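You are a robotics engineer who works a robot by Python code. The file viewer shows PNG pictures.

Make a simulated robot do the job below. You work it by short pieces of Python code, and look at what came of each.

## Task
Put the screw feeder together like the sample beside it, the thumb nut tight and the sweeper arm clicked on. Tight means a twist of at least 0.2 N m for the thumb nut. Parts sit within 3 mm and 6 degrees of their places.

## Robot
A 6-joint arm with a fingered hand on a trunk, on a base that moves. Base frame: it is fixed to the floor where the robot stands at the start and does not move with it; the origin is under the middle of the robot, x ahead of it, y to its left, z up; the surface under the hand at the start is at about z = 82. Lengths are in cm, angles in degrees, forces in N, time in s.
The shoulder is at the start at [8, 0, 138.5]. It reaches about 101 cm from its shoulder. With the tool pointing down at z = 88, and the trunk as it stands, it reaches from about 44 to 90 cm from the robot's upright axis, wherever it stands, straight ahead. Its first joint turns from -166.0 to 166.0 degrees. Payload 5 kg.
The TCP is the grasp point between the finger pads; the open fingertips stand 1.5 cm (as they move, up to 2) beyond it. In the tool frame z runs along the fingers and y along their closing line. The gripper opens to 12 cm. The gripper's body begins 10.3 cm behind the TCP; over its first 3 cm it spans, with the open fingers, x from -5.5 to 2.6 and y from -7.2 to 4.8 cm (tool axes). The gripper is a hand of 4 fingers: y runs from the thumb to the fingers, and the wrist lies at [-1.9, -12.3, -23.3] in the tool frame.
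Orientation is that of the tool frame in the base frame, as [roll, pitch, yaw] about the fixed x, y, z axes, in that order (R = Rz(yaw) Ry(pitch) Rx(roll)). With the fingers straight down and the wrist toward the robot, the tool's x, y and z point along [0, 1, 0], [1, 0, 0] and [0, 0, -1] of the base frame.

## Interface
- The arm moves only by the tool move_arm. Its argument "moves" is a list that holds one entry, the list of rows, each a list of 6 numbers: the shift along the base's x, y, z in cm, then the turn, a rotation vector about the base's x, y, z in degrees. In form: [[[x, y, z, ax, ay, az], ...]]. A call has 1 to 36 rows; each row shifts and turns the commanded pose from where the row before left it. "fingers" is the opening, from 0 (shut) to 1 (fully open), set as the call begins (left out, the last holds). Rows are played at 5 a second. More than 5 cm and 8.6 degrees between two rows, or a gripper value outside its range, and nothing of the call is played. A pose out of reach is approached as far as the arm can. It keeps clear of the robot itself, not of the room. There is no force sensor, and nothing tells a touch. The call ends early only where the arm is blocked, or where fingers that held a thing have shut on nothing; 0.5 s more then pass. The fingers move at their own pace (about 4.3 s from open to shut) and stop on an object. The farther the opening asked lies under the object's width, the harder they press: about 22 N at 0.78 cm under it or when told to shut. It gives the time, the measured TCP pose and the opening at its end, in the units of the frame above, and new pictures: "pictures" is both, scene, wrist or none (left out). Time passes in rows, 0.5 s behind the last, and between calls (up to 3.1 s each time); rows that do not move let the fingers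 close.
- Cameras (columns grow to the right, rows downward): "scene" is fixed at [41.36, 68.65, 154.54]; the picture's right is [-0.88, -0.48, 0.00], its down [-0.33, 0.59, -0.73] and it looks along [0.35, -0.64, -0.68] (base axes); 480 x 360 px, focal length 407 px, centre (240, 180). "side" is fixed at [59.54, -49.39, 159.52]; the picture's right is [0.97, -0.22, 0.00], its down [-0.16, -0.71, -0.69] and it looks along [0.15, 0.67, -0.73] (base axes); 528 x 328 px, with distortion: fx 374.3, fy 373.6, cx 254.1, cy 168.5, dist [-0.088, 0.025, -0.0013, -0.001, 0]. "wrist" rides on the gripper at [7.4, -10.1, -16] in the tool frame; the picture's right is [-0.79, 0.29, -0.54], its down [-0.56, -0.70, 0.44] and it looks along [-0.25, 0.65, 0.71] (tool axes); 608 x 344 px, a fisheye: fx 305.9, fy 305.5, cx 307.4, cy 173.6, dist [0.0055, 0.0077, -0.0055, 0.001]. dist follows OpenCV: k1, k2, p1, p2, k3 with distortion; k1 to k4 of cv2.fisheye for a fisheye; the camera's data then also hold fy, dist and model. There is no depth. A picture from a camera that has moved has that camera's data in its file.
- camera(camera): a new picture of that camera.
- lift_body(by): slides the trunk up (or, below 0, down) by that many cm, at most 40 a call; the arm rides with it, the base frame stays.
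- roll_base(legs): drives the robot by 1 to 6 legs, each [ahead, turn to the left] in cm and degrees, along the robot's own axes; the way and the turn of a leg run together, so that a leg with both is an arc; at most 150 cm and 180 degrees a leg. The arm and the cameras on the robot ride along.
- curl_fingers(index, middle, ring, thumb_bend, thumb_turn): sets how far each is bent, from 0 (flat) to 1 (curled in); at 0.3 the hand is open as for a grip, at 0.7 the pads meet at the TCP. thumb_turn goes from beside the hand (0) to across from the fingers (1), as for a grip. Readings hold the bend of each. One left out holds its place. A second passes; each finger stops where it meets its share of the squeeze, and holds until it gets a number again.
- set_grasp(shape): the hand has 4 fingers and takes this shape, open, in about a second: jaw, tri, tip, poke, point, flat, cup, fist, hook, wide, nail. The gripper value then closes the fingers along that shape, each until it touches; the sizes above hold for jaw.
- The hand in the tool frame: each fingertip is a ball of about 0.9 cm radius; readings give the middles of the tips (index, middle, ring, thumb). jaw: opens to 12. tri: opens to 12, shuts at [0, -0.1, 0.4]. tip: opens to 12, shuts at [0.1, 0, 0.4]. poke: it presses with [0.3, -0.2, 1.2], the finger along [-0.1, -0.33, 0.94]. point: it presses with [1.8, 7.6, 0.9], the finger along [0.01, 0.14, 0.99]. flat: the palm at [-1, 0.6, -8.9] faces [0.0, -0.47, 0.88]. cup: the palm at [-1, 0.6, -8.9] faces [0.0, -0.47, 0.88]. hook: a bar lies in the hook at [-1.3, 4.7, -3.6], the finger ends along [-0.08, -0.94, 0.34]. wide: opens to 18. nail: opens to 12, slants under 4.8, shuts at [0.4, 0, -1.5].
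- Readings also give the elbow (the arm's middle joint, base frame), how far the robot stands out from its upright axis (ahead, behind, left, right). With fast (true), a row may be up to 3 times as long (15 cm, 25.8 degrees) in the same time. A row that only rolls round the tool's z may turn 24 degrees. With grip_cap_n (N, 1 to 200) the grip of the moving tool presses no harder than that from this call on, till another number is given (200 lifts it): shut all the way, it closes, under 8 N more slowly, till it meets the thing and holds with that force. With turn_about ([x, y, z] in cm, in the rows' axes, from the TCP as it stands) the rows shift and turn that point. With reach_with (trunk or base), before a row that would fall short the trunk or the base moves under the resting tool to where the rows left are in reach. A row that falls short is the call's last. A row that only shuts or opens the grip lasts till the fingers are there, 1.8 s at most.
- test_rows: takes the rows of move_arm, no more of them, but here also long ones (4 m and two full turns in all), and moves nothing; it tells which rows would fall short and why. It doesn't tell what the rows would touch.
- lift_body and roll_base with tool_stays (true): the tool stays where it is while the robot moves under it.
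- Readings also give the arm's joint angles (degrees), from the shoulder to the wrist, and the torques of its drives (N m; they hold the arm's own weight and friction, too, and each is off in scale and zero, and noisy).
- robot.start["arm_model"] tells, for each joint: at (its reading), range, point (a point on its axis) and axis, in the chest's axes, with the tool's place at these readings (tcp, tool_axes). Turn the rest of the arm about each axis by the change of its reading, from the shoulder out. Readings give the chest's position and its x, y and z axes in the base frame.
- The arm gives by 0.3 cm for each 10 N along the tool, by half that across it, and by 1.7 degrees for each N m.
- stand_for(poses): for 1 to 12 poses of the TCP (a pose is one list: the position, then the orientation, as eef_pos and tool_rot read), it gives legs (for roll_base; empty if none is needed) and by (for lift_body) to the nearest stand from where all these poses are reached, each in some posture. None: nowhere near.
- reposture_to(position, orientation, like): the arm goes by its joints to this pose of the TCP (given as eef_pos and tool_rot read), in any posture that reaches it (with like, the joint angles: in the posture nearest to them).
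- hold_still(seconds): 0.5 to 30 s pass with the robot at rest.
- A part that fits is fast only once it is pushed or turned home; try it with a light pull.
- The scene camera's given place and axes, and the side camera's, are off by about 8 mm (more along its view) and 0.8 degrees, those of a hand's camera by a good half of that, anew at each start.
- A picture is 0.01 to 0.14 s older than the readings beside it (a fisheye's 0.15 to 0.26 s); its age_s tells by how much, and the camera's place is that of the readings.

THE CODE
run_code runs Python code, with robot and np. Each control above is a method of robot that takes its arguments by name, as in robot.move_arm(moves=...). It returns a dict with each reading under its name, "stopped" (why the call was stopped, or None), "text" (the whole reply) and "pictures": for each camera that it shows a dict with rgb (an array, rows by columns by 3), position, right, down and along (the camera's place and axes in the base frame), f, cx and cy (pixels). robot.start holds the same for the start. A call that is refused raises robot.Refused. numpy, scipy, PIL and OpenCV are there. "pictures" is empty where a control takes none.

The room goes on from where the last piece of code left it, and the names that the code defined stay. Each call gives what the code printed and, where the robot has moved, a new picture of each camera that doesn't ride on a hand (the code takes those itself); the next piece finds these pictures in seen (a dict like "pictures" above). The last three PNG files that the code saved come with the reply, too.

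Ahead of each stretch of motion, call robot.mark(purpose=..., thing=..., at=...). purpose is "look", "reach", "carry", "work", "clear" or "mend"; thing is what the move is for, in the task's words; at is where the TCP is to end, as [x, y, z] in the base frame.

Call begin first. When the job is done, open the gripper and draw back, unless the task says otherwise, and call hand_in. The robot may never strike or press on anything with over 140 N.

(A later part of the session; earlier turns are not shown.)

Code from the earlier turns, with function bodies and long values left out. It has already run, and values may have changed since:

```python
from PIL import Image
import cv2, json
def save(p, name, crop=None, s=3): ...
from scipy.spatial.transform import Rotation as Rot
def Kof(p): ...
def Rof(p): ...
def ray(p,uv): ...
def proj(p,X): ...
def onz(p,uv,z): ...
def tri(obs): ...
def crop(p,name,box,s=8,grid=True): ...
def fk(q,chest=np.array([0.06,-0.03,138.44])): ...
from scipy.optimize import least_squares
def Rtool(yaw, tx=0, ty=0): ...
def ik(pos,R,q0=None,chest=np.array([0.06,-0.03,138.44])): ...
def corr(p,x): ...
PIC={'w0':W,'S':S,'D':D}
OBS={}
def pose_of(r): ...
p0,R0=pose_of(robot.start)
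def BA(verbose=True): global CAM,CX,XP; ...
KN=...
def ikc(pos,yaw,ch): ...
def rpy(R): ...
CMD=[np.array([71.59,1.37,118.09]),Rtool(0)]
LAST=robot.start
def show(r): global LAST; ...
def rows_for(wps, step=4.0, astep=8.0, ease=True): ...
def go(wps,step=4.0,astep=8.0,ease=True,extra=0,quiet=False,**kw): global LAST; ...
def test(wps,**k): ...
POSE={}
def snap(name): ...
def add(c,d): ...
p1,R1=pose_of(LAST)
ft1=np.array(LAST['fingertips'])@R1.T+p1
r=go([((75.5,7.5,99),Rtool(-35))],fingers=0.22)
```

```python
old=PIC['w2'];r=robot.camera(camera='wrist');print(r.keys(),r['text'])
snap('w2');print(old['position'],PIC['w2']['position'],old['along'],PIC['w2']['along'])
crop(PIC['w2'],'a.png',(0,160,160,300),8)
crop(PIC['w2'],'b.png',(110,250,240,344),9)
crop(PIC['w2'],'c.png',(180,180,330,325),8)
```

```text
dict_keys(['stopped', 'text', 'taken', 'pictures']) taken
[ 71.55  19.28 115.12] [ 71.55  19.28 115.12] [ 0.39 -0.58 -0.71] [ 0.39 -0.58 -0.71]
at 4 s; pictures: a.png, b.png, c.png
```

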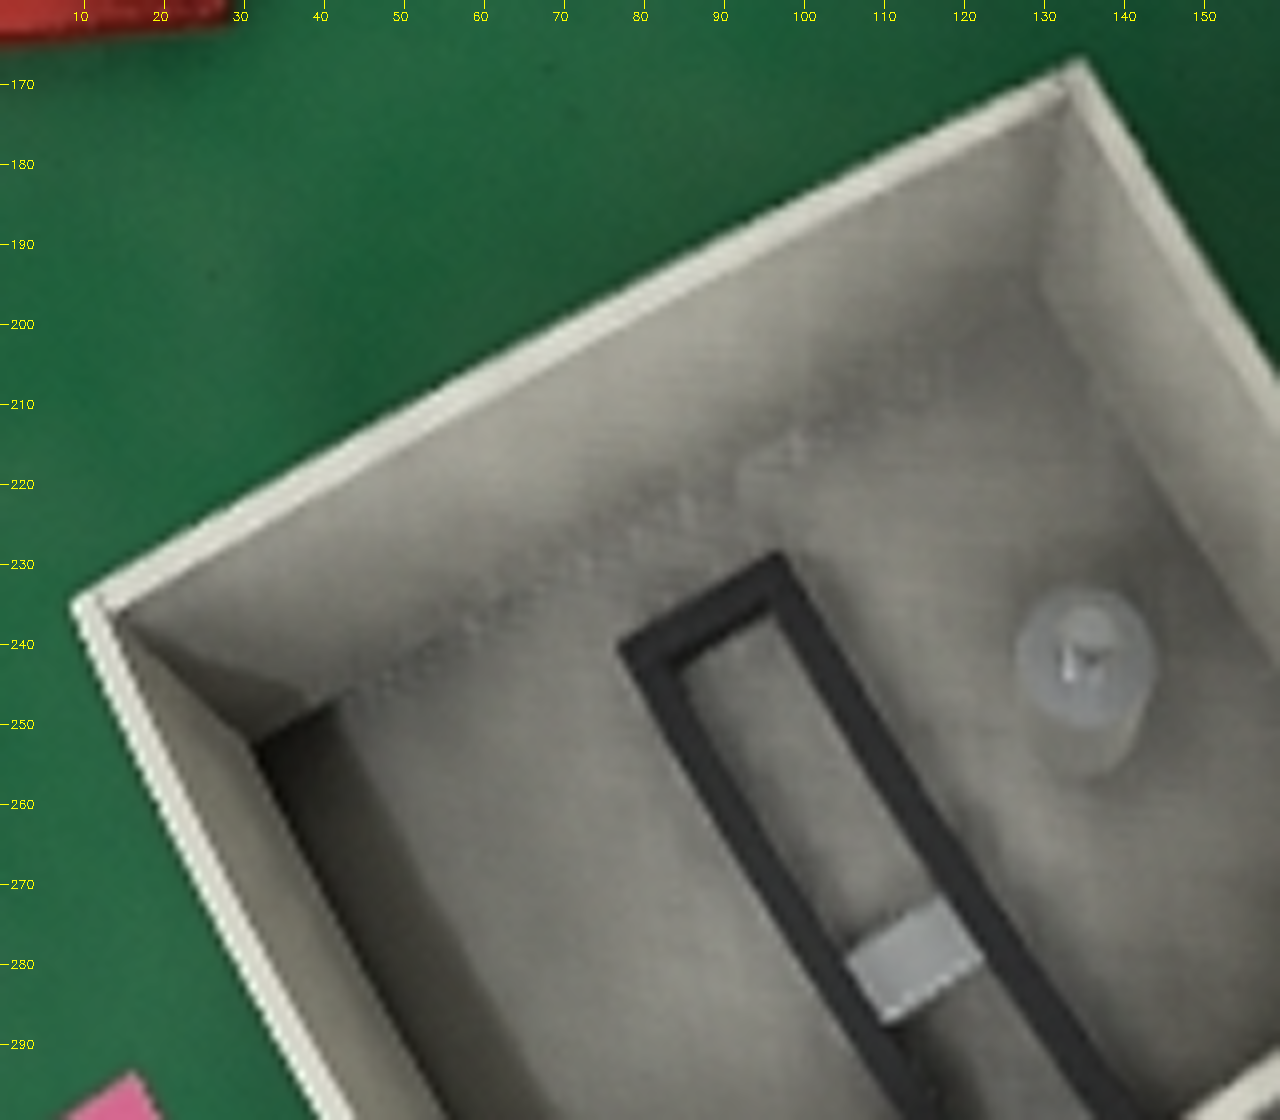

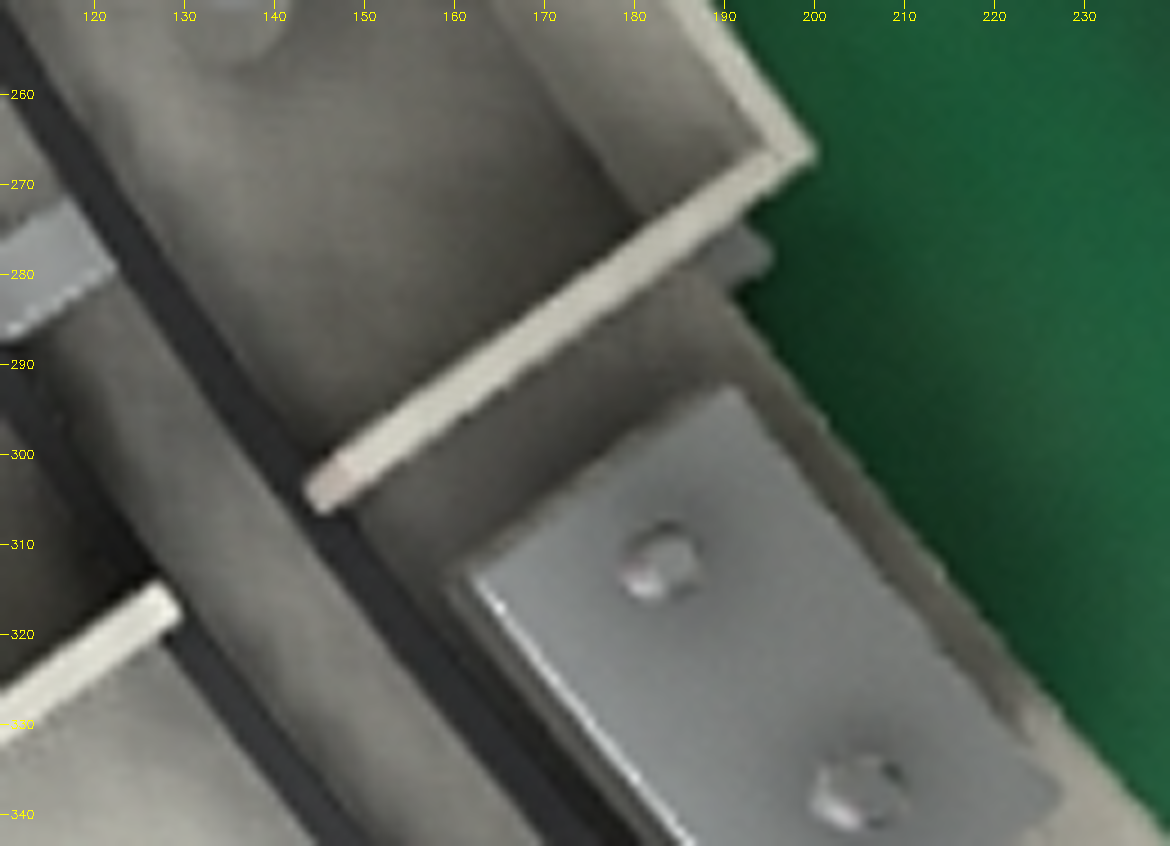

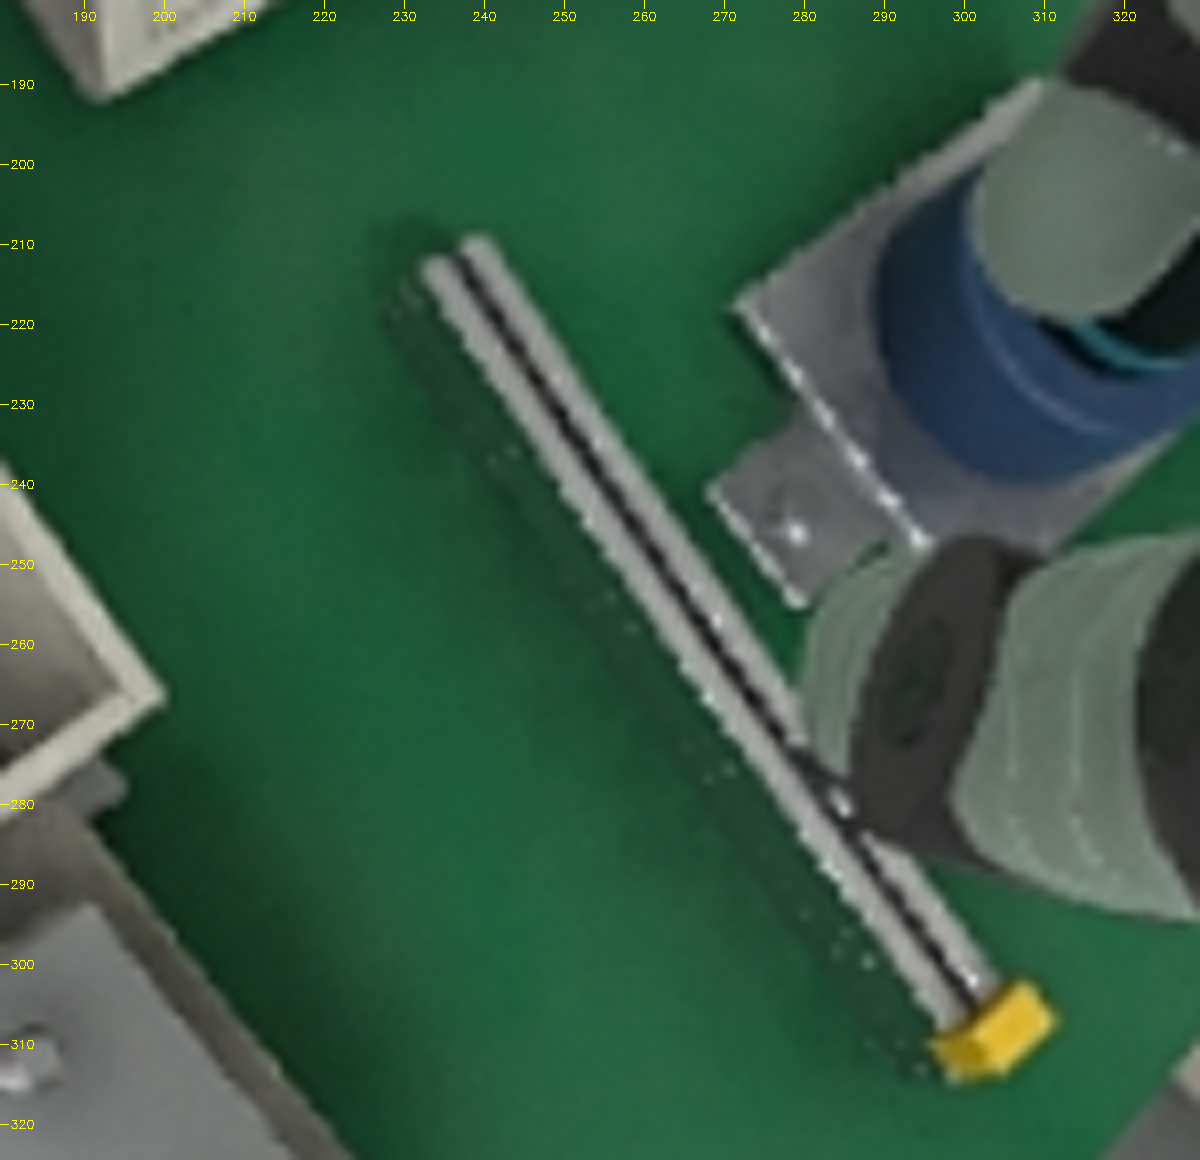

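```python
add('w2',{'A':(8,234.6),'B':(134.7,166.5),'C':(200.6,266.6),'blkBR':(191,292.3),'blkBL':(161.5,313.3),'blkFR':(227.7,337.8),'key':(113.9,279.6),'post':(135.8,238),'stud':(206,337),'pin':(183.8,311.5),
 'chBR':(96.8,228.2),'chBL':(76.6,240.2),'railend':(236,210.2),'railyel':(306.3,307.9),'slotL':(130,317.8),'slotR':(149.6,303.4),'boardBL':(192.3,192.5),'spacer':(135.4,241.8),'tabBL':(267.5,240.7),'tabFL':(279,255.8),'cbBL':(270.7,217.6)})
add('w1',{'h1':(90,93.8),'h2':(82.6,106.3),'spacer':(155.3,198),'tabBL':(263.2,256.8),'tabFL':(267.8,273),'cbBL':(273.8,240.2),'boardBL':(218.5,194.5)})
KN=[k for k in KN if k[0]!='w0']+[('S',ft1[0],(243,134.5),1.5),('S',ft1[3],(263.8,143.5),1.5)]
BA()
def feeder():
    global FO,FU,FV,FA
    u=(XP['A']-XP['E'])+(XP['B']-XP['F'])+(XP['chBL']-XP['chFL'])+(XP['chBR']-XP['chFR']);v=(XP['A']-XP['B'])+(XP['D']-XP['C'])+(XP['E']-XP['F'])
    a1=np.degrees(np.arctan2(u[1],u[0]));a2=np.degrees(np.arctan2(v[1],v[0]))-90;FA=(2*a1+a2)/3;print('ang',a1,a2)
    a=np.radians(FA);FU=np.array([np.cos(a),np.sin(a),0]);FV=np.array([-np.sin(a),np.cos(a),0])
    FO=(XP['chBL']+XP['chBR']+XP['chFL']+XP['chFR'])/4;FO[2]=0;print('FO',FO)
def toF(X): X=np.array(X)-FO;return np.array([X@FU,X@FV,X[2]])
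def frF(u,v,z): return FO+u*FU+v*FV+np.array([0,0,z])
feeder()
for k in 'A B C D E F slotL slotR chBL chBR chFL chFR key post spacer pin stud blkFL blkFR blkBL blkBR'.split(): print(k,toF(XP[k]))
```

```text
[[-0.52 -0.07 -0.73  1.04 -0.13  0.44]
 [ 0.32  0.09 -1.28 -0.27  0.29 -0.43]
 [ 0.3   0.55  0.86 -0.07 -0.12  0.12]] 
sd [0.16 0.16 0.25 0.2  0.19 0.2 ]
[[ 0.03  0.01  0.01 -0.09  0.09  0.02]
 [-0.09 -0.02  0.06 -0.09 -0.04  0.31]
 [ 0.05  0.02 -0.06  0.46 -0.05 -1.19]]
A [76.62 26.51 92.83] {'w0': (0.5, -0.8), 'S': (-0.1, 0.1), 'D': (0.3, -0.1), 'w1': (0.9, 0.1), 'w2': (-0.5, 0.8)}
B [82.43 17.23 92.98] {'w0': (0.1, 0.1), 'S': (0.1, 0.0), 'D': (0.2, -0.2), 'w1': (-0.1, 0.0), 'w2': (0.0, -0.0)}
C [74.87 12.41 92.78] {'w0': (0.4, 0.3), 'S': (-0.3, 0.1), 'D': (0.3, -0.2), 'w1': (-0.3, -0.3), 'w2': (0.2, 0.3)}
D [68.97 21.71 92.69] {'w0': (-0.2, 0.2), 'S': (0.1, -0.2), 'D': (-0.0, 0.4), 'w1': (-0.0, -0.3)}
E [62.23 17.37 87.7 ] {'w0': (-0.2, 0.5), 'S': (0.2, -0.1), 'D': (-0.4, -0.0), 'w1': (0.2, -0.7)}
F [68.11  8.15 87.64] {'w0': (0.0, 1.4), 'S': (-0.5, 0.0), 'D': (-0.2, -0.3), 'w1': (-0.0, -0.4)}
railend [82.62  5.28 84.17] {'w0': (-0.1, 0.1), 'S': (0.3, 0.0), 'D': (-0.4, 0.0), 'w1': (0.3, 0.3), 'w2': (-0.4, -0.6)}
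railyel [70.61 -1.27 84.67] {'w0': (-0.3, 0.6), 'S': (0.1, -0.4), 'D': (0.3, -0.3), 'w1': (0.1, 0.5), 'w2': (-0.4, -0.7)}
nut [ 94.83 -16.85  84.55] {'w0': (-0.3, -0.0), 'S': (0.2, -0.3), 'D': (0.1, 0.0)}
washer [ 93.19 -13.42  82.62] {'w0': (0.3, 0.0), 'S': (-0.0, 0.3), 'D': (-0.1, -0.1)}
lidknob [65.02 32.66 83.93] {'w0': (0.0, -0.2), 'S': (0.2, 0.0), 'D': (0.0, 0.1)}
spindle [81.82 -5.09 96.31] {'w0': (-0.3, -0.0), 'S': (-0.1, -0.6), 'D': (-0.0, 0.3)}
matc [ 77.84 -16.62  81.92] {'S': (0.0, 0.0), 'D': (0.0, -0.0)}
hub [ 79.37 -16.76  83.25] {'S': (0.1, 0.1), 'D': (0.1, -0.1)}
armtip [ 77.48 -12.56  83.05] {'S': (0.2, 0.1), 'D': (0.2, -0.1)}
mat2 [55.77 18.15 81.72] {'S': (-0.9, -0.2), 'D': (-0.4, 0.3), 'w0': (-0.2, 0.2)}
h1 [90.1  34.29 82.47] {'w0': (0.0, 0.0), 'S': (0.0, 0.0), 'D': (0.2, -0.2), 'w1': (-0.1, 0.1)}
h2 [87.63 33.82 82.45] {'w0': (0.0, -0.1), 'S': (0.0, 0.1), 'D': (-0.1, -0.1), 'w1': (0.1, 0.0)}
boardTL [ 98.08  18.35 108.3 ] {'w0': (-0.4, 0.2), 'S': (-0.1, -0.7), 'D': (0.2, 0.2)}
boardBL [85.29  9.79 82.5 ] {'w0': (0.1, 0.4), 'D': (-0.5, -0.1), 'w2': (-0.1, -1.1), 'w1': (-0.2, 0.5)}
blkFR [69.3  10.23 90.06] {'w0': (-0.2, -0.1), 'S': (-0.4, 0.2), 'D': (-0.1, 0.3), 'w1': (-0.3, -0.1), 'w2': (0.4, -0.0)}
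blkFL [67.68 12.68 90.06] {'w0': (0.1, 0.1), 'S': (0.2, -0.4), 'D': (0.1, 0.4), 'w1': (-0.3, -0.2)}
blkBR [73.28 12.72 90.13] {'w0': (-0.1, -0.2), 'S': (0.2, 0.2), 'D': (-0.0, 0.1), 'w1': (-0.0, -0.0), 'w2': (0.1, -0.0)}
blkBL [71.77 15.25 89.95] {'w0': (0.1, 0.0), 'S': (0.1, 0.2), 'D': (0.2, 0.2), 'w1': (-0.2, -0.5), 'w2': (0.2, 0.3)}
key [74.6  18.76 88.56] {'w0': (0.1, -0.4), 'S': (0.5, 0.4), 'w1': (0.4, -0.2), 'w2': (-0.1, 0.3)}
post [77.41 16.95 91.14] {'w0': (0.1, -0.8), 'S': (-0.1, -0.1), 'w1': (0.2, 0.6), 'w2': (-0.1, 0.1)}
stud [69.67 12.3  91.16] {'w0': (0.6, 0.1), 'S': (-0.6, 0.3), 'w1': (-0.6, -0.3), 'w2': (0.4, 0.3)}
chBR [78.77 20.18 88.6 ] {'w0': (0.5, 0.0), 'S': (0.2, -0.1), 'D': (0.2, -0.1), 'w1': (0.1, 0.1), 'w2': (-0.5, 0.1)}
chFL [65.05 13.93 88.2 ] {'w0': (-0.1, -0.1), 'S': (0.2, 0.2), 'D': (-0.0, -0.2), 'w1': (0.2, -0.0)}
pin [71.81 13.61 90.68] {'w1': (-0.4, 0.1), 'w2': (0.2, -0.2)}
chBL [77.65 21.9  88.65] {'w1': (0.7, 0.1), 'w0': (0.3, -0.2), 'w2': (-0.6, 0.3)}
chFR [66.21 12.12 87.96] {'w1': (-0.0, 0.1), 'w0': (0.1, -0.1)}
slotL [71.53 17.82 92.65] {'w1': (-0.0, 0.2), 'w0': (-0.2, -0.2), 'w2': (0.1, -0.1)}
slotR [72.44 16.37 92.69] {'w1': (-0.0, 0.1), 'w0': (0.2, -0.2), 'w2': (-0.0, 0.0)}
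spacer [77.38 16.91 90.07] {'w2': (-0.1, 0.1), 'w1': (0.1, -0.0)}
tabBL [79.24  1.09 82.91] {'w2': (0.2, -0.3), 'w1': (-0.4, 0.2)}
tabFL [77.32 -0.21 82.76] {'w2': (0.2, -0.3), 'w1': (-0.3, 0.2)}
cbBL [82.07  0.31 83.24] {'w2': (0.2, -0.3), 'w1': (-0.4, 0.2)}
ang 32.445875752529915 32.31208840119241
FO [71.92 17.03  0.  ]
A [ 9.05  5.48 92.83]
B [ 8.98 -5.46 92.98]
C [ 0.01 -5.48 92.78]
D [ 0.02  5.53 92.69]
E [-8.    5.48 87.7 ]
F [-7.98 -5.46 87.64]
slotL [ 0.09  0.87 92.65]
slotR [ 0.09 -0.83 92.69]
chBL [ 7.45  1.04 88.65]
chBR [ 7.47 -1.01 88.6 ]
chFL [-7.46  1.06 88.2 ]
chFR [-7.46 -1.09 87.96]
key [ 3.18  0.03 88.56]
post [ 4.59 -3.01 91.14]
spacer [ 4.55 -3.02 90.07]
pin [-1.93 -2.83 90.68]
stud [-4.44 -2.79 91.16]
blkFL [-5.91 -1.4  90.06]
blkFR [-5.86 -4.34 90.06]
blkBL [-1.09 -1.42 89.95]
blkBR [-1.16 -4.37 90.13]
at 4 s; pictures: none, as the robot has not moved
```

```python
print(np.abs(old['rgb'].astype(float)-PIC['w2']['rgb']).mean(), old['age_s'],PIC['w2']['age_s'])
g=lambda p:cv2.cvtColor(p['rgb'].astype(np.uint8),cv2.COLOR_RGB2GRAY).astype(np.float32)[150:344,0:250]
print(cv2.phaseCorrelate(g(old),g(PIC['w2'])))
POSE['w0']=((p0,R0),(np.array([71.59,1.37,118.09]),Rtool(0)))
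np.set_printoptions(precision=3,suppress=True)
for k in ['w0','w1','w2']:
    (p,R),_=POSE[k];print(k,R.T@(PIC[k]['position']-p),(R.T@Rof(PIC[k]).T).T.ravel())
np.set_printoptions(precision=2,suppress=True)
print(LAST['text'])
for r in (robot.start,LAST):
    p,R=pose_of(r);pf,Rf,_=fk(r['joint angles'],np.array(r['chest position']));print(pf-p,np.degrees(Rot.from_matrix(Rf@R.T).as_rotvec()))
```

```text
5.992522184822522 0.246 0.246
((0.009060100649548986, 0.0033298211662895483), 1.0024443328857422)
w0 [  7.32   -9.964 -16.055] [-0.79   0.288 -0.541 -0.559 -0.701  0.443 -0.252  0.652  0.715]
w1 [  7.235  -9.912 -16.065] [-0.789  0.289 -0.541 -0.56  -0.699  0.444 -0.25   0.654  0.714]
w2 [  7.349  -9.903 -15.971] [-0.791  0.287 -0.541 -0.558 -0.7    0.445 -0.251  0.654  0.714]
time_s: 4.1
eef_pos: [75.41, 7.58, 99.14]
tool_rot: [-179.8, 0.2, 55.2]
width: 2.48
shape: tip
bend: [0.61, 0.93, 0.95, 0.62, 1.0]
fingertips: [[0.07, 2.19, 0.46], [-1.08, -0.31, -5.46], [-3.36, -0.81, -6.52], [0.0, -2.33, 0.44]]
joint angles: [-12.9, 35.6, 0.0, 86.3, -26.5, -94.7, 39.0]
joint torques: [-0.2, 25.48, 0.89, 8.31, -1.05, 0.88, -0.01]
elbow: [34.34, 5.9, 107.73]
joints allow a turn about the tool's z of: [80.0, -140.0]
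trunk travel left (down, up): [-66.5, 17.5]
robot x, y, heading: [-0.07, -0.13, 0.0]
stands out: [80.7, 29.6, 33.8, 33.8]
chest position: [0.07, 0.01, 138.44]
chest axes: [[1.0, 0.0, -0.0002], [0.0, 1.0, -0.0003], [0.0002, 0.0003, 1.0]]
[ 0.02 -0.08 -0.  ] [-0.01 -0.01  0.06]
[ 0.05 -0.11 -0.2 ] [ 0.05 -0.08 -0.04]
at 4 s; pictures: none, as the robot has not moved
```

```python
from scipy.sparse import lil_matrix
def BA(verbose=True,pp=(.04,.08),he=(.3,.3,.45,.3,.3,.3),loose={},intr=1e-3,loss='linear'):
    global CAM,XP,CX,CI
    wn=[k for k in PIC if k[0]=='w' and any(k in o for o in OBS.values())]; names=[k for k in OBS if len(OBS[k])>1]
    X0=np.array([tri([(PIC[c],uv) for c,uv in OBS[k].items()])[0] for k in names])
    n0=21+6*len(wn)
    def cams(x):
        C={'S':corr(PIC['S'],x[:6]),'D':corr(PIC['D'],x[6:12])}
        for i,k in enumerate(wn):
            c=corr(PIC[k],x[12:18]+x[21+6*i:27+6*i]);c['f']+=x[18];c['fy']+=x[18];c['cx']+=x[19];c['cy']+=x[20];C[k]=c
        return C
    byc={c:[(i,OBS[k][c]) for i,k in enumerate(names) if c in OBS[k]] for c in PIC}
    sg=np.concatenate([np.repeat(loose.get(k,pp),3) for k in wn])
    def f(x):
        C=cams(x);X=x[n0:].reshape(-1,3);r=[]
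        for c,l in byc.items():
            if l: r.append(((proj(C[c],X[[i for i,_ in l]])-np.array([u for _,u in l]))/0.4).ravel())
        for c,Xk,uv,s in KN: r.append((proj(C[c],Xk)-uv)/s)
        r.append(x[:12]/np.tile([.5,.5,.9,.5,.5,.5],2)); r.append(x[12:18]/np.array(he));r.append(x[18:21]/intr)
        r.append(x[21:n0]/sg)
        d=dict(zip(names,X))
        for grp in LEVEL:
            z=np.array([d[k][2] for k in grp if k in d]);r.append((z-z.mean())/0.03)
        return np.concatenate(r)
    s=least_squares(f,np.r_[np.zeros(n0),X0.ravel()],loss=loss,f_scale=2)
    CAM=cams(s.x);XP=dict(zip(names,s.x[n0:].reshape(-1,3)));CX=s.x[:18].reshape(3,6);CI=s.x[18:21]
    cov=np.linalg.inv(s.jac.T@s.jac)
    print('cost',s.cost*2,len(s.fun)-len(s.x));print(CX,CI,'\nsd',np.sqrt(np.diag(cov))[12:21])
    for k,x in zip(wn,s.x[21:n0].reshape(-1,6)):print(k,x)
    if verbose:
        for k in names: print(k,XP[k],{c:tuple(np.round(proj(CAM[c],XP[k])-uv,1).tolist()) for c,uv in OBS[k].items()})
LEVEL=[['A','B','C','D','slotL','slotR'],['chBL','chBR','chFL','chFR'],['E','F'],['blkFL','blkFR','blkBL','blkBR'],['matc','mat2'],['h1','h2']]
for kw in [{},dict(he=(2,2,2,2,2,2)),dict(intr=4),dict(loose={'w2':(.5,1.5)}),dict(loose={'w2':(.5,1.5),'w1':(.5,1.5)})]:
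    print(kw);BA(False,**kw);feeder();print(XP['A'],XP['C'],XP['railend'],XP['mat2'],toF(XP['A'])-toF(XP['F']));print()
```

```text
{}
cost 372.92983379813506 186
[[-0.7  -0.43 -0.73  0.84 -0.06  0.45]
 [ 0.49  0.22 -1.53 -0.32  0.31 -0.24]
 [ 0.5   0.59  1.12 -0.02 -0.28  0.14]] [ 0. -0. -0.] 
sd [0.13 0.12 0.18 0.17 0.15 0.17 0.   0.   0.  ]
w0 [ 0.04  0.01 -0.   -0.2   0.14  0.12]
w1 [-0.11 -0.04  0.08 -0.21 -0.03  0.41]
w2 [ 0.08  0.03 -0.07  0.42 -0.13 -0.51]
ang 32.19688759871978 32.27584924600501
FO [72.13 16.9   0.  ]
[76.86 26.39 92.65] [75.   12.23 92.65] [82.77  5.09 83.94] [55.87 18.03 81.59] [17.08 10.96  5.13]

{'he': (2, 2, 2, 2, 2, 2)}
cost 355.9043674006539 186
[[-0.55 -0.59 -0.43  0.73 -0.08  0.33]
 [ 0.63  0.36 -1.37 -0.35  0.21 -0.24]
 [ 0.63  0.75  1.36 -0.03 -0.51  0.1 ]] [ 0. -0. -0.] 
sd [0.16 0.15 0.2  0.21 0.18 0.22 0.   0.   0.  ]
w0 [ 0.04  0.02  0.   -0.21  0.16  0.1 ]
w1 [-0.12 -0.03  0.07 -0.22 -0.04  0.4 ]
w2 [ 0.08  0.01 -0.07  0.43 -0.12 -0.5 ]
ang 32.28803131034753 32.34703748571607
FO [72.06 16.74  0.  ]
[76.77 26.21 92.54] [74.93 12.08 92.54] [82.7   4.99 83.8 ] [55.81 17.85 81.5 ] [17.04 10.93  5.12]

{'intr': 4}
cost 361.7095601288448 186
[[-0.6  -0.68  0.09  0.72 -0.17  0.47]
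 [ 0.43  0.01 -0.65 -0.38  0.37 -0.27]
 [ 0.62  0.51  0.83  0.08 -0.38  0.17]] [ 4.56  1.27 -0.83] 
sd [0.15 0.13 0.21 0.25 0.26 0.19 1.39 1.7  1.57]
w0 [ 0.04  0.01 -0.03 -0.2   0.11  0.11]
w1 [-0.1  -0.04  0.09 -0.19 -0.01  0.41]
w2 [ 0.08  0.04 -0.05  0.39 -0.12 -0.51]
ang 32.235039251826215 32.31356919865787
FO [72.2  16.89  0.  ]
[76.88 26.3  92.79] [75.03 12.27 92.79] [82.76  5.21 84.14] [56.13 17.98 81.77] [16.92 10.86  5.11]

{'loose': {'w2': (0.5, 1.5)}}
cost 119.43046032485111 186
[[-0.49 -0.34 -0.21  0.87 -0.09  0.19]
 [ 0.44 -0.37 -0.28 -0.2  -0.06 -0.29]
 [-0.14  0.39  0.65 -0.27 -0.14  0.14]] [ 0.  0. -0.] 
sd [0.16 0.16 0.22 0.19 0.17 0.18 0.   0.   0.  ]
w0 [ 0.02 -0.01  0.02  0.    0.03 -0.06]
w1 [-0.03  0.02 -0.01 -0.03 -0.04  0.07]
w2 [ 0.65  0.59 -0.37  1.24 -0.61 -1.24]
ang 32.57661959029709 32.63674271008672
FO [71.57 17.42  0.  ]
[76.1  26.75 93.37] [74.44 12.84 93.37] [82.2   5.81 84.66] [55.58 18.47 82.5 ] [16.73 10.78  5.08]

{'loose': {'w2': (0.5, 1.5), 'w1': (0.5, 1.5)}}
cost 112.03924805952661 186
[[-0.48 -0.28 -0.7   0.81 -0.13  0.19]
 [ 0.48 -0.31 -0.64 -0.18 -0.08 -0.3 ]
 [-0.06  0.26  0.59 -0.3  -0.21  0.02]] [ 0.  0. -0.] 
sd [0.17 0.17 0.23 0.2  0.19 0.2  0.   0.   0.  ]
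w0 [-0.   -0.    0.01 -0.03 -0.01  0.  ]
w1 [-0.18  0.18  0.01  0.08 -0.02  0.29]
w2 [ 0.49  0.72 -0.35  1.25 -0.64 -1.09]
ang 32.575617006409985 32.636299832656036
FO [71.57 17.55  0.  ]
[76.13 26.93 93.23] [74.45 12.94 93.22] [82.26  5.89 84.44] [55.47 18.6  82.29] [16.82 10.84  5.12]
at 4 s; pictures: none, as the robot has not moved
```

```python
r=robot.hold_still(seconds=0.5);show(r)
snap('w3')
def gray(p): return cv2.cvtColor(np.asarray(p['rgb']).astype(np.uint8),cv2.COLOR_RGB2GRAY)
def track(a,b,win=15):
    ks=[k for k in OBS if a in OBS[k]];u=np.array([OBS[k][a] for k in ks],np.float32).reshape(-1,1,2)
    v,st,er=cv2.calcOpticalFlowPyrLK(gray(PIC[a]),gray(PIC[b]),u,None,winSize=(win,win),maxLevel=2)
    return {k:tuple(v[i,0].tolist()) for i,k in enumerate(ks) if st[i]}
T=track('w2','w3')
def overlay(p,name,box,s,points=None,lines=None):
    crop(p,name,box,s);im=np.array(Image.open(name))
    f=lambda uv:(int(round((uv[0]-box[0]+.5)*s)),int(round((uv[1]-box[1]+.5)*s)))
    for k,uv in (points or {}).items():
        cv2.drawMarker(im,f(uv),(255,0,255),cv2.MARKER_CROSS,9,1);cv2.putText(im,str(k),(f(uv)[0]+6,f(uv)[1]-6),0,0.4,(0,255,255),1)
    for L in (lines or []):
        L=np.array(L,float);Q=np.concatenate([np.linspace(L[i],L[i+1],8) for i in range(len(L)-1)]);U=proj(p,Q)
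        cv2.polylines(im,[np.array([f(u) for u in U],np.int32)],False,(0,255,255),1,cv2.LINE_AA)
    Image.fromarray(im).save(name)
overlay(PIC['w3'],'a.png',(0,150,170,320),7,T)
overlay(PIC['w3'],'b.png',(120,170,330,344),7,T)
print({k:np.round(v,1).tolist() for k,v in T.items()})
```

```text
t 4.6 stop None pos [75.38  7.57 99.15] d [-0.12  0.07  0.15] drot [-0.11  0.2   0.3 ] w 2.48
  q [-12.9, 35.6, 0.0, 86.5, -26.5, -94.6, 38.9] tq [0.57, 25.66, 0.9, 8.14, -0.91, 0.98, 0.0] bend [0.61, 0.93, 0.95, 0.62, 1.0] 
  tips [[0.07, 2.19, 0.46], [-1.08, -0.31, -5.46], [-3.36, -0.81, -6.52], [0.0, -2.33, 0.44]] chest [0.07, -0.01, 138.43]
{'A': [7.1, 245.3], 'B': [133.9, 170.4], 'C': [204.6, 270.6], 'railend': [236.8, 210.0], 'railyel': [310.2, 306.2], 'boardBL': [191.7, 193.2], 'blkFR': [237.2, 344.7], 'blkBR': [195.5, 296.2], 'blkBL': [166.3, 318.2], 'key': [116.5, 286.1], 'post': [136.8, 243.7], 'stud': [213.6, 341.3], 'chBR': [97.4, 234.0], 'pin': [188.7, 316.2], 'chBL': [76.8, 247.0], 'slotL': [135.1, 325.5], 'slotR': [154.1, 309.5], 'spacer': [136.3, 247.5], 'tabBL': [269.0, 239.5], 'tabFL': [280.3, 253.6], 'cbBL': [271.7, 216.1]}
at 5 s; pictures: scene, side, a.png, b.png
```

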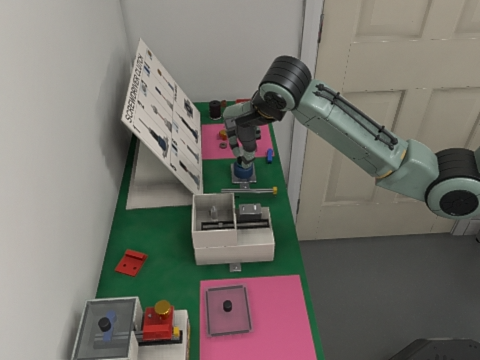

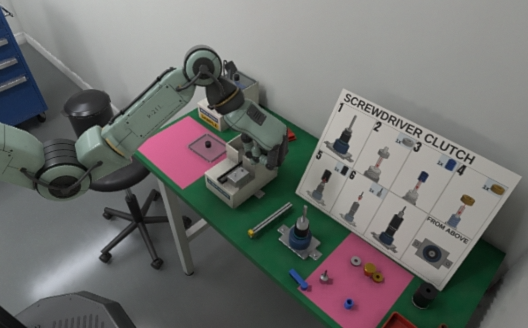

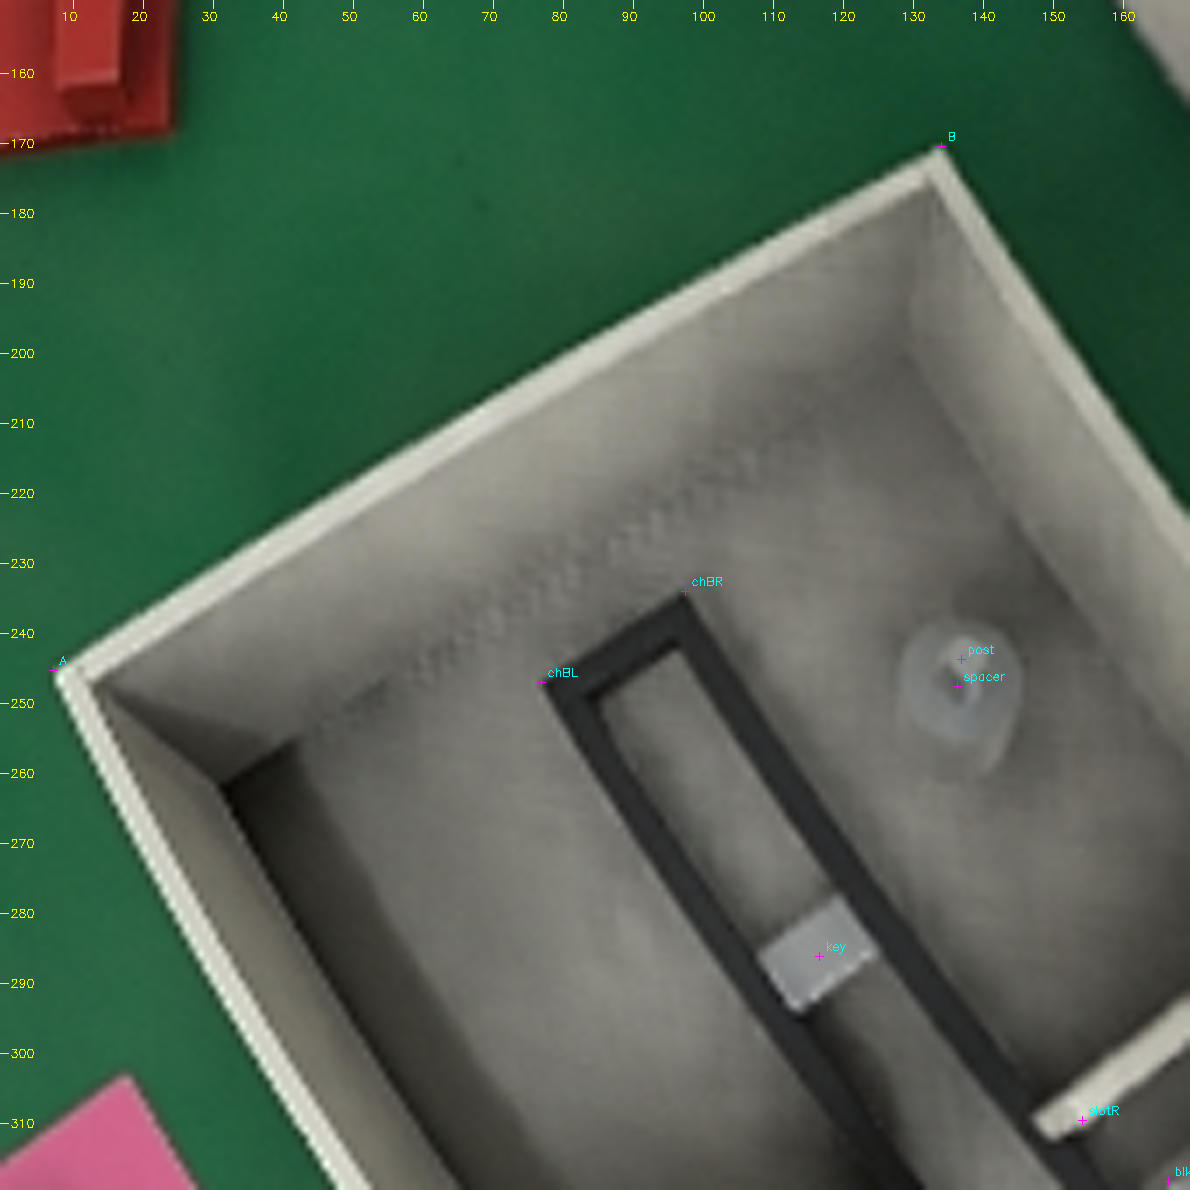

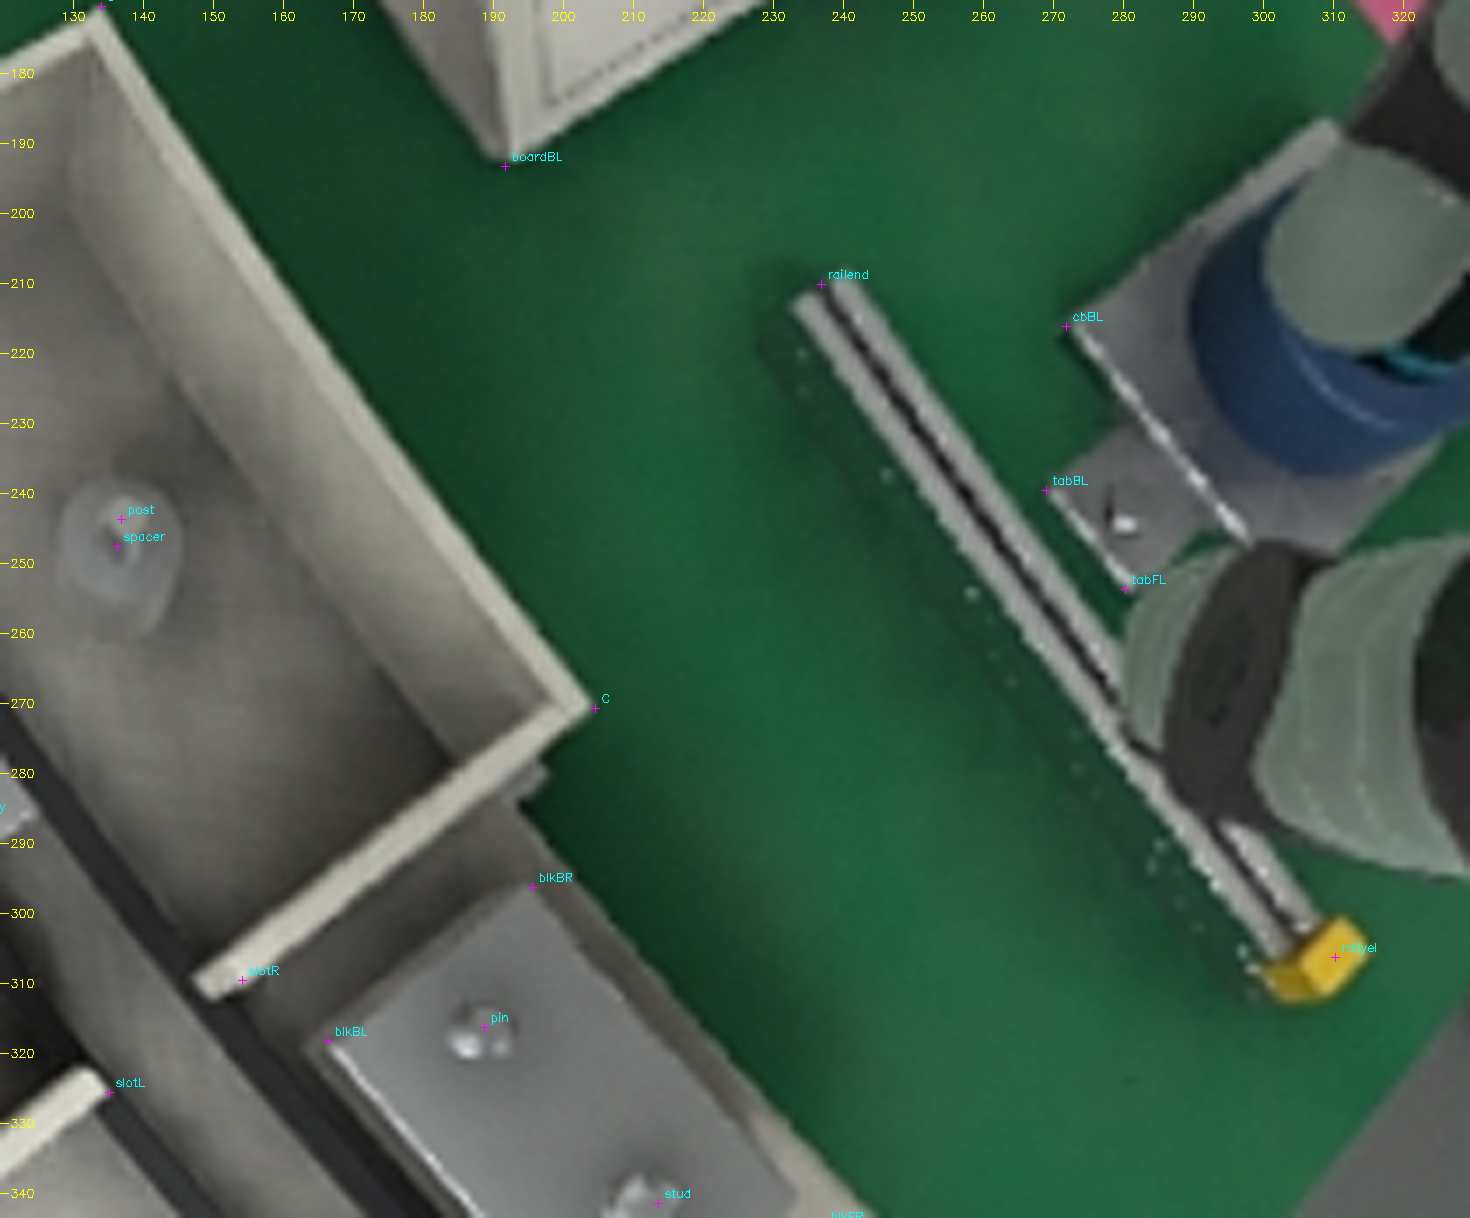

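```python
for k in ['blkFR','stud','pin','tabFL']: T.pop(k)
T['post']=(137.2,243.3);T['spacer']=(136.6,247.1)
add('w3',T)
LOOSE={'w2':(.6,1.5),'w1':(.5,.7)}
BA(False,loose=LOOSE);feeder();print(XP['A'],XP['railend'],XP['railyel'],XP['mat2'],toF(XP['A'])-toF(XP['F']))
def intool(cam,uv,p,R,axis,val):
    o=R.T@(cam['position']-p);d=R.T@ray(cam,uv);return o+d*(val-o[axis])/d[axis]
for n,uv,x in [('midDIP',(253.5,119),-1.2),('midPIP',(243,113),-1.2),('midphal',(247,116),-1.2),('idxtip',(243,134.5),0.1),('idxDIP',(239,127.5),0.2),('idxPIP',(234,116),0.4),('thtip',(263.8,143.5),0),('thIP',(268,137),0),('thMCP',(271.5,120),0)]:
    print(n,intool(CAM['S'],uv,p1,R1,0,x))
crop(seen['scene'],'a.png',(210,85,300,175),10)
crop(seen['side'],'b.png',(225,95,315,185),10)
```

```text
cost 124.87125642470492 220
[[-0.48 -0.45 -0.07  0.85 -0.12  0.27]
 [ 0.46 -0.24 -0.31 -0.19  0.02 -0.29]
 [ 0.04  0.47  0.85 -0.23 -0.18  0.15]] [-0.  0. -0.] 
sd [0.14 0.13 0.2  0.17 0.15 0.18 0.   0.   0.  ]
w0 [ 0.01 -0.02  0.    0.01  0.01  0.  ]
w1 [-0.09  0.02 -0.04  0.04 -0.01  0.22]
w2 [ 0.56  0.43 -0.4   1.17 -0.64 -1.19]
w3 [-0.01  0.03  0.01 -0.03 -0.02  0.01]
ang 32.52321161111314 32.591633017483076
FO [71.7  17.29  0.  ]
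[76.24 26.63 93.31] [82.32  5.68 84.6 ] [70.46 -0.81 85.13] [55.71 18.35 82.42] [16.74 10.79  5.09]
midDIP [-1.2   0.66 -3.66]
midPIP [-1.2   3.33 -4.08]
midphal [-1.2   2.3  -3.75]
idxtip [0.1  2.36 0.19]
idxDIP [ 0.2   3.33 -1.24]
idxPIP [ 0.4   4.46 -3.75]
thtip [ 0.   -2.88  0.28]
thIP [ 0.   -3.81 -1.75]
thMCP [ 0.   -4.4  -6.04]
at 5 s; pictures: a.png, b.png
```

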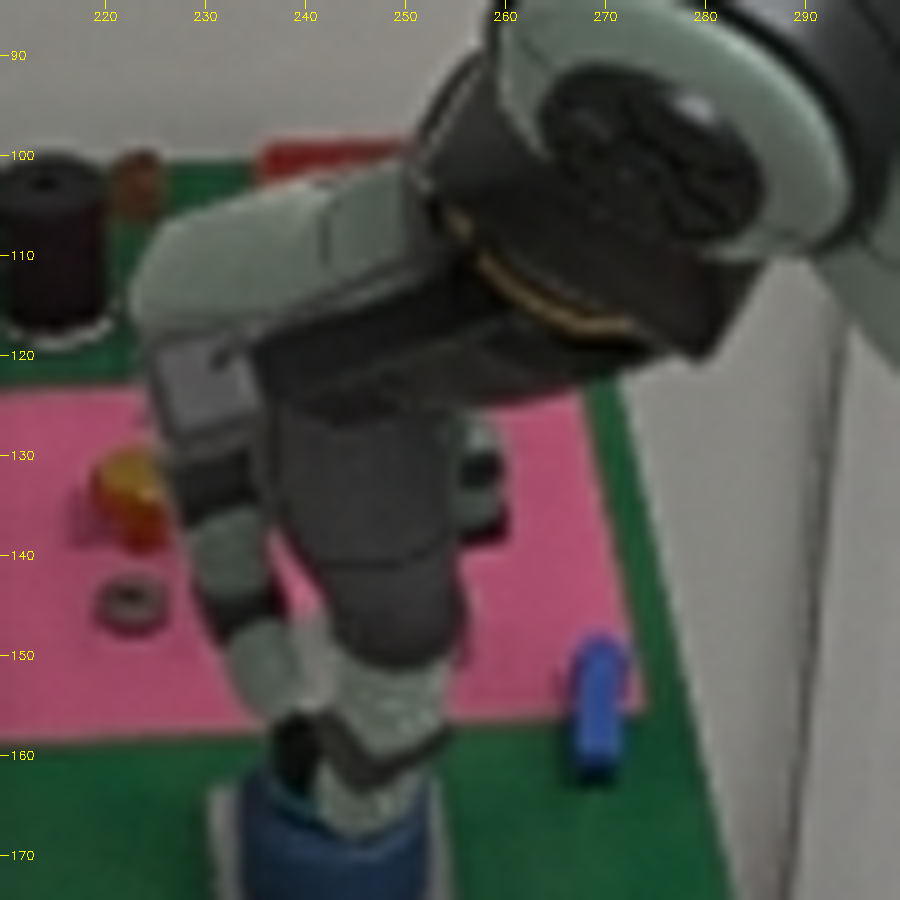

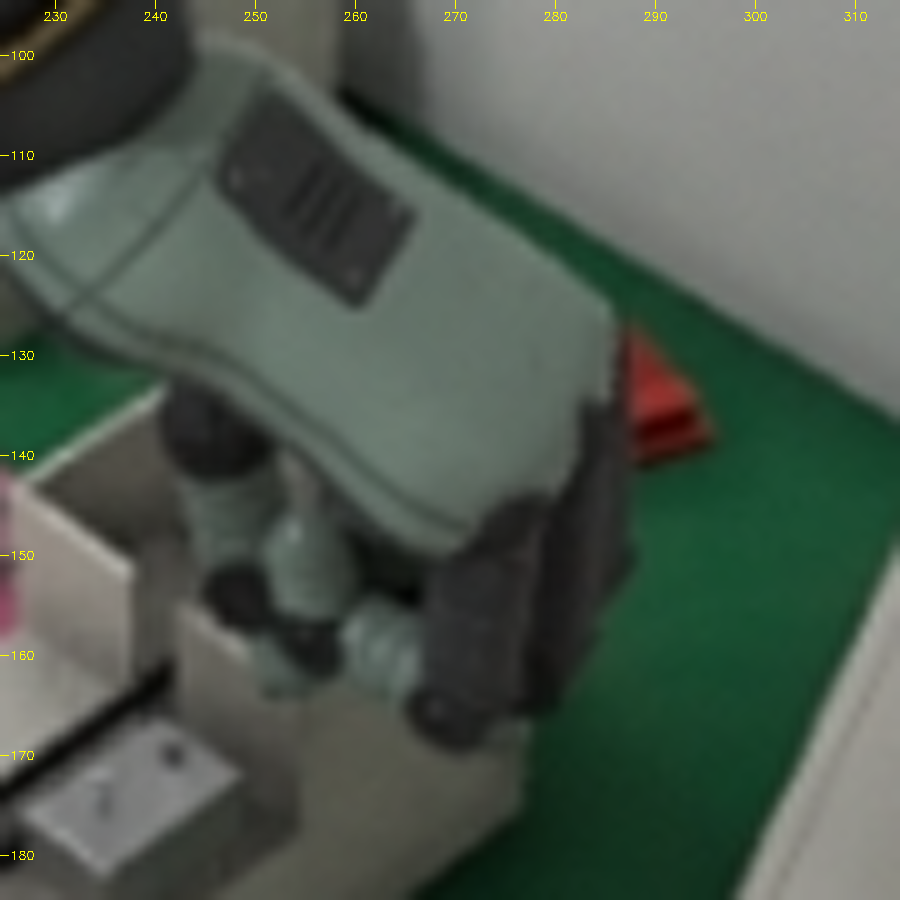

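```python
p3,R3=pose_of(LAST)
for n,uv,x in [('ringPIP',(270,164),-3.6),('ringDIP',(256,159),-3.5),('ringtip',(255,150),-3.4)]: print(n,intool(CAM['D'],uv,p3,R3,0,x))
ft3=np.array(LAST['fingertips'])@R3.T+p3
print(proj(CAM['w3'],ft3[0]),proj(PIC['w3'],ft3[0]))
print(Rtool(-61,0,8)@np.array([-1,0,0]),Rtool(-61,0,-8)@np.array([-1,0,0]))
for ty in (-8,):
    q=LAST['joint angles']
    for pos,y in [((78.3,3.6,90),-61.3),((78.3,3.6,84.3),-61.3),((78.3,3.6,97.5),-61.3),((73.7,18.6,97.5),-57.5),((73.7,18.6,90),-57.5)]:
        q,e=ik(np.array(pos),Rtool(y,0,ty),q);print(q,round(e,2))
test([((78.3,3.6,90),Rtool(-61.3,0,-8)),((78.3,3.6,84.3),Rtool(-61.3,0,-8)),((78.3,3.6,97.5),Rtool(-61.3,0,-8)),((73.7,18.6,97.5),Rtool(-57.5,0,-8)),((73.7,18.6,90),Rtool(-57.5,0,-8))])
print(XP['spindle'])
```

```text
ringPIP [-3.6   2.72 -3.89]
ringDIP [-3.5  -0.5  -4.06]
ringtip [-3.4  -0.79 -6.52]
[311.58 208.62] [310.83 215.46]
[-0.87 -0.48 -0.14] [-0.87 -0.48  0.14]
[-12.94  48.4    0.    46.45 -37.54 -90.62  69.69] 0.0
[-12.94  50.69   0.    32.25 -38.06 -81.19  77.01] 0.0
[-12.94  49.58   0.    56.74 -38.18 -99.68  62.63] 0.0
[ -26.28   49.35    0.     57.2   -39.31 -105.6    69.8 ] 0.0
[-26.28  48.11   0.    47.02 -37.9  -96.66  77.05] 0.0
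every row is in reach
fingertips at the last pose, as now bent (base frame): [[74.9, 16.7, 89.6], [73.2, 18.7, 95.7], [71.2, 17.9, 97.0], [72.4, 20.4, 89.7]]
[81.52 -4.59 96.6 ]
at 5 s; pictures: scene, side
```

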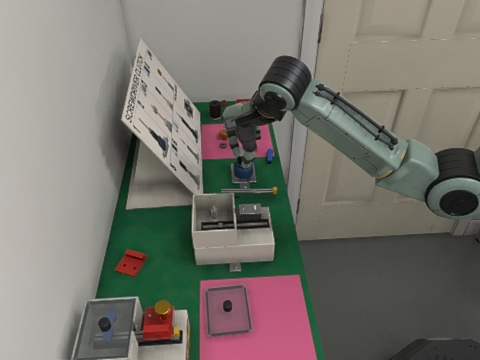

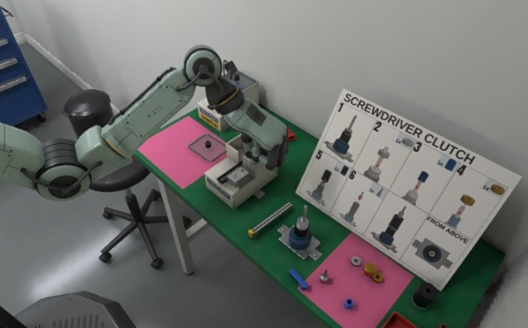

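```python
r=go([((78.0,4.2,92),Rtool(-58,0,-7)),((78.3,3.5,88),Rtool(-61.3,0,-8))],fingers=0.22,extra=2)
save(snap('w4'),'a.png',s=2.5)
def cam(k):
    if k in CAM: return CAM[k]
    c=corr(PIC[k],CX[2]);c['f']+=CI[0];c['fy']+=CI[0];c['cx']+=CI[1];c['cy']+=CI[2];return c
def pred(k,names=None):
    c=cam(k);return {n:proj(c,XP[n]) for n in (names or XP)}
overlay(cam('w4'),'b.png',(140,120,380,344),5,pred('w4'))
```

```text
t 6.4 stop None pos [78.2   3.31 88.06] d [-0.1  -0.19  0.06] drot [-0.13 -0.18  0.03] w 2.51
  q [-12.9, 48.8, 0.0, 42.3, -37.8, -87.5, 72.0] tq [-0.85, 29.47, 1.16, 8.45, -1.45, 0.03, 0.02] bend [0.61, 0.93, 0.95, 0.62, 1.0] 
  tips [[0.07, 2.19, 0.46], [-1.08, -0.31, -5.46], [-3.36, -0.81, -6.52], [0.0, -2.33, 0.44]] chest [0.06, -0.02, 138.43]
at 6 s; pictures: scene, side, a.png, b.png
```

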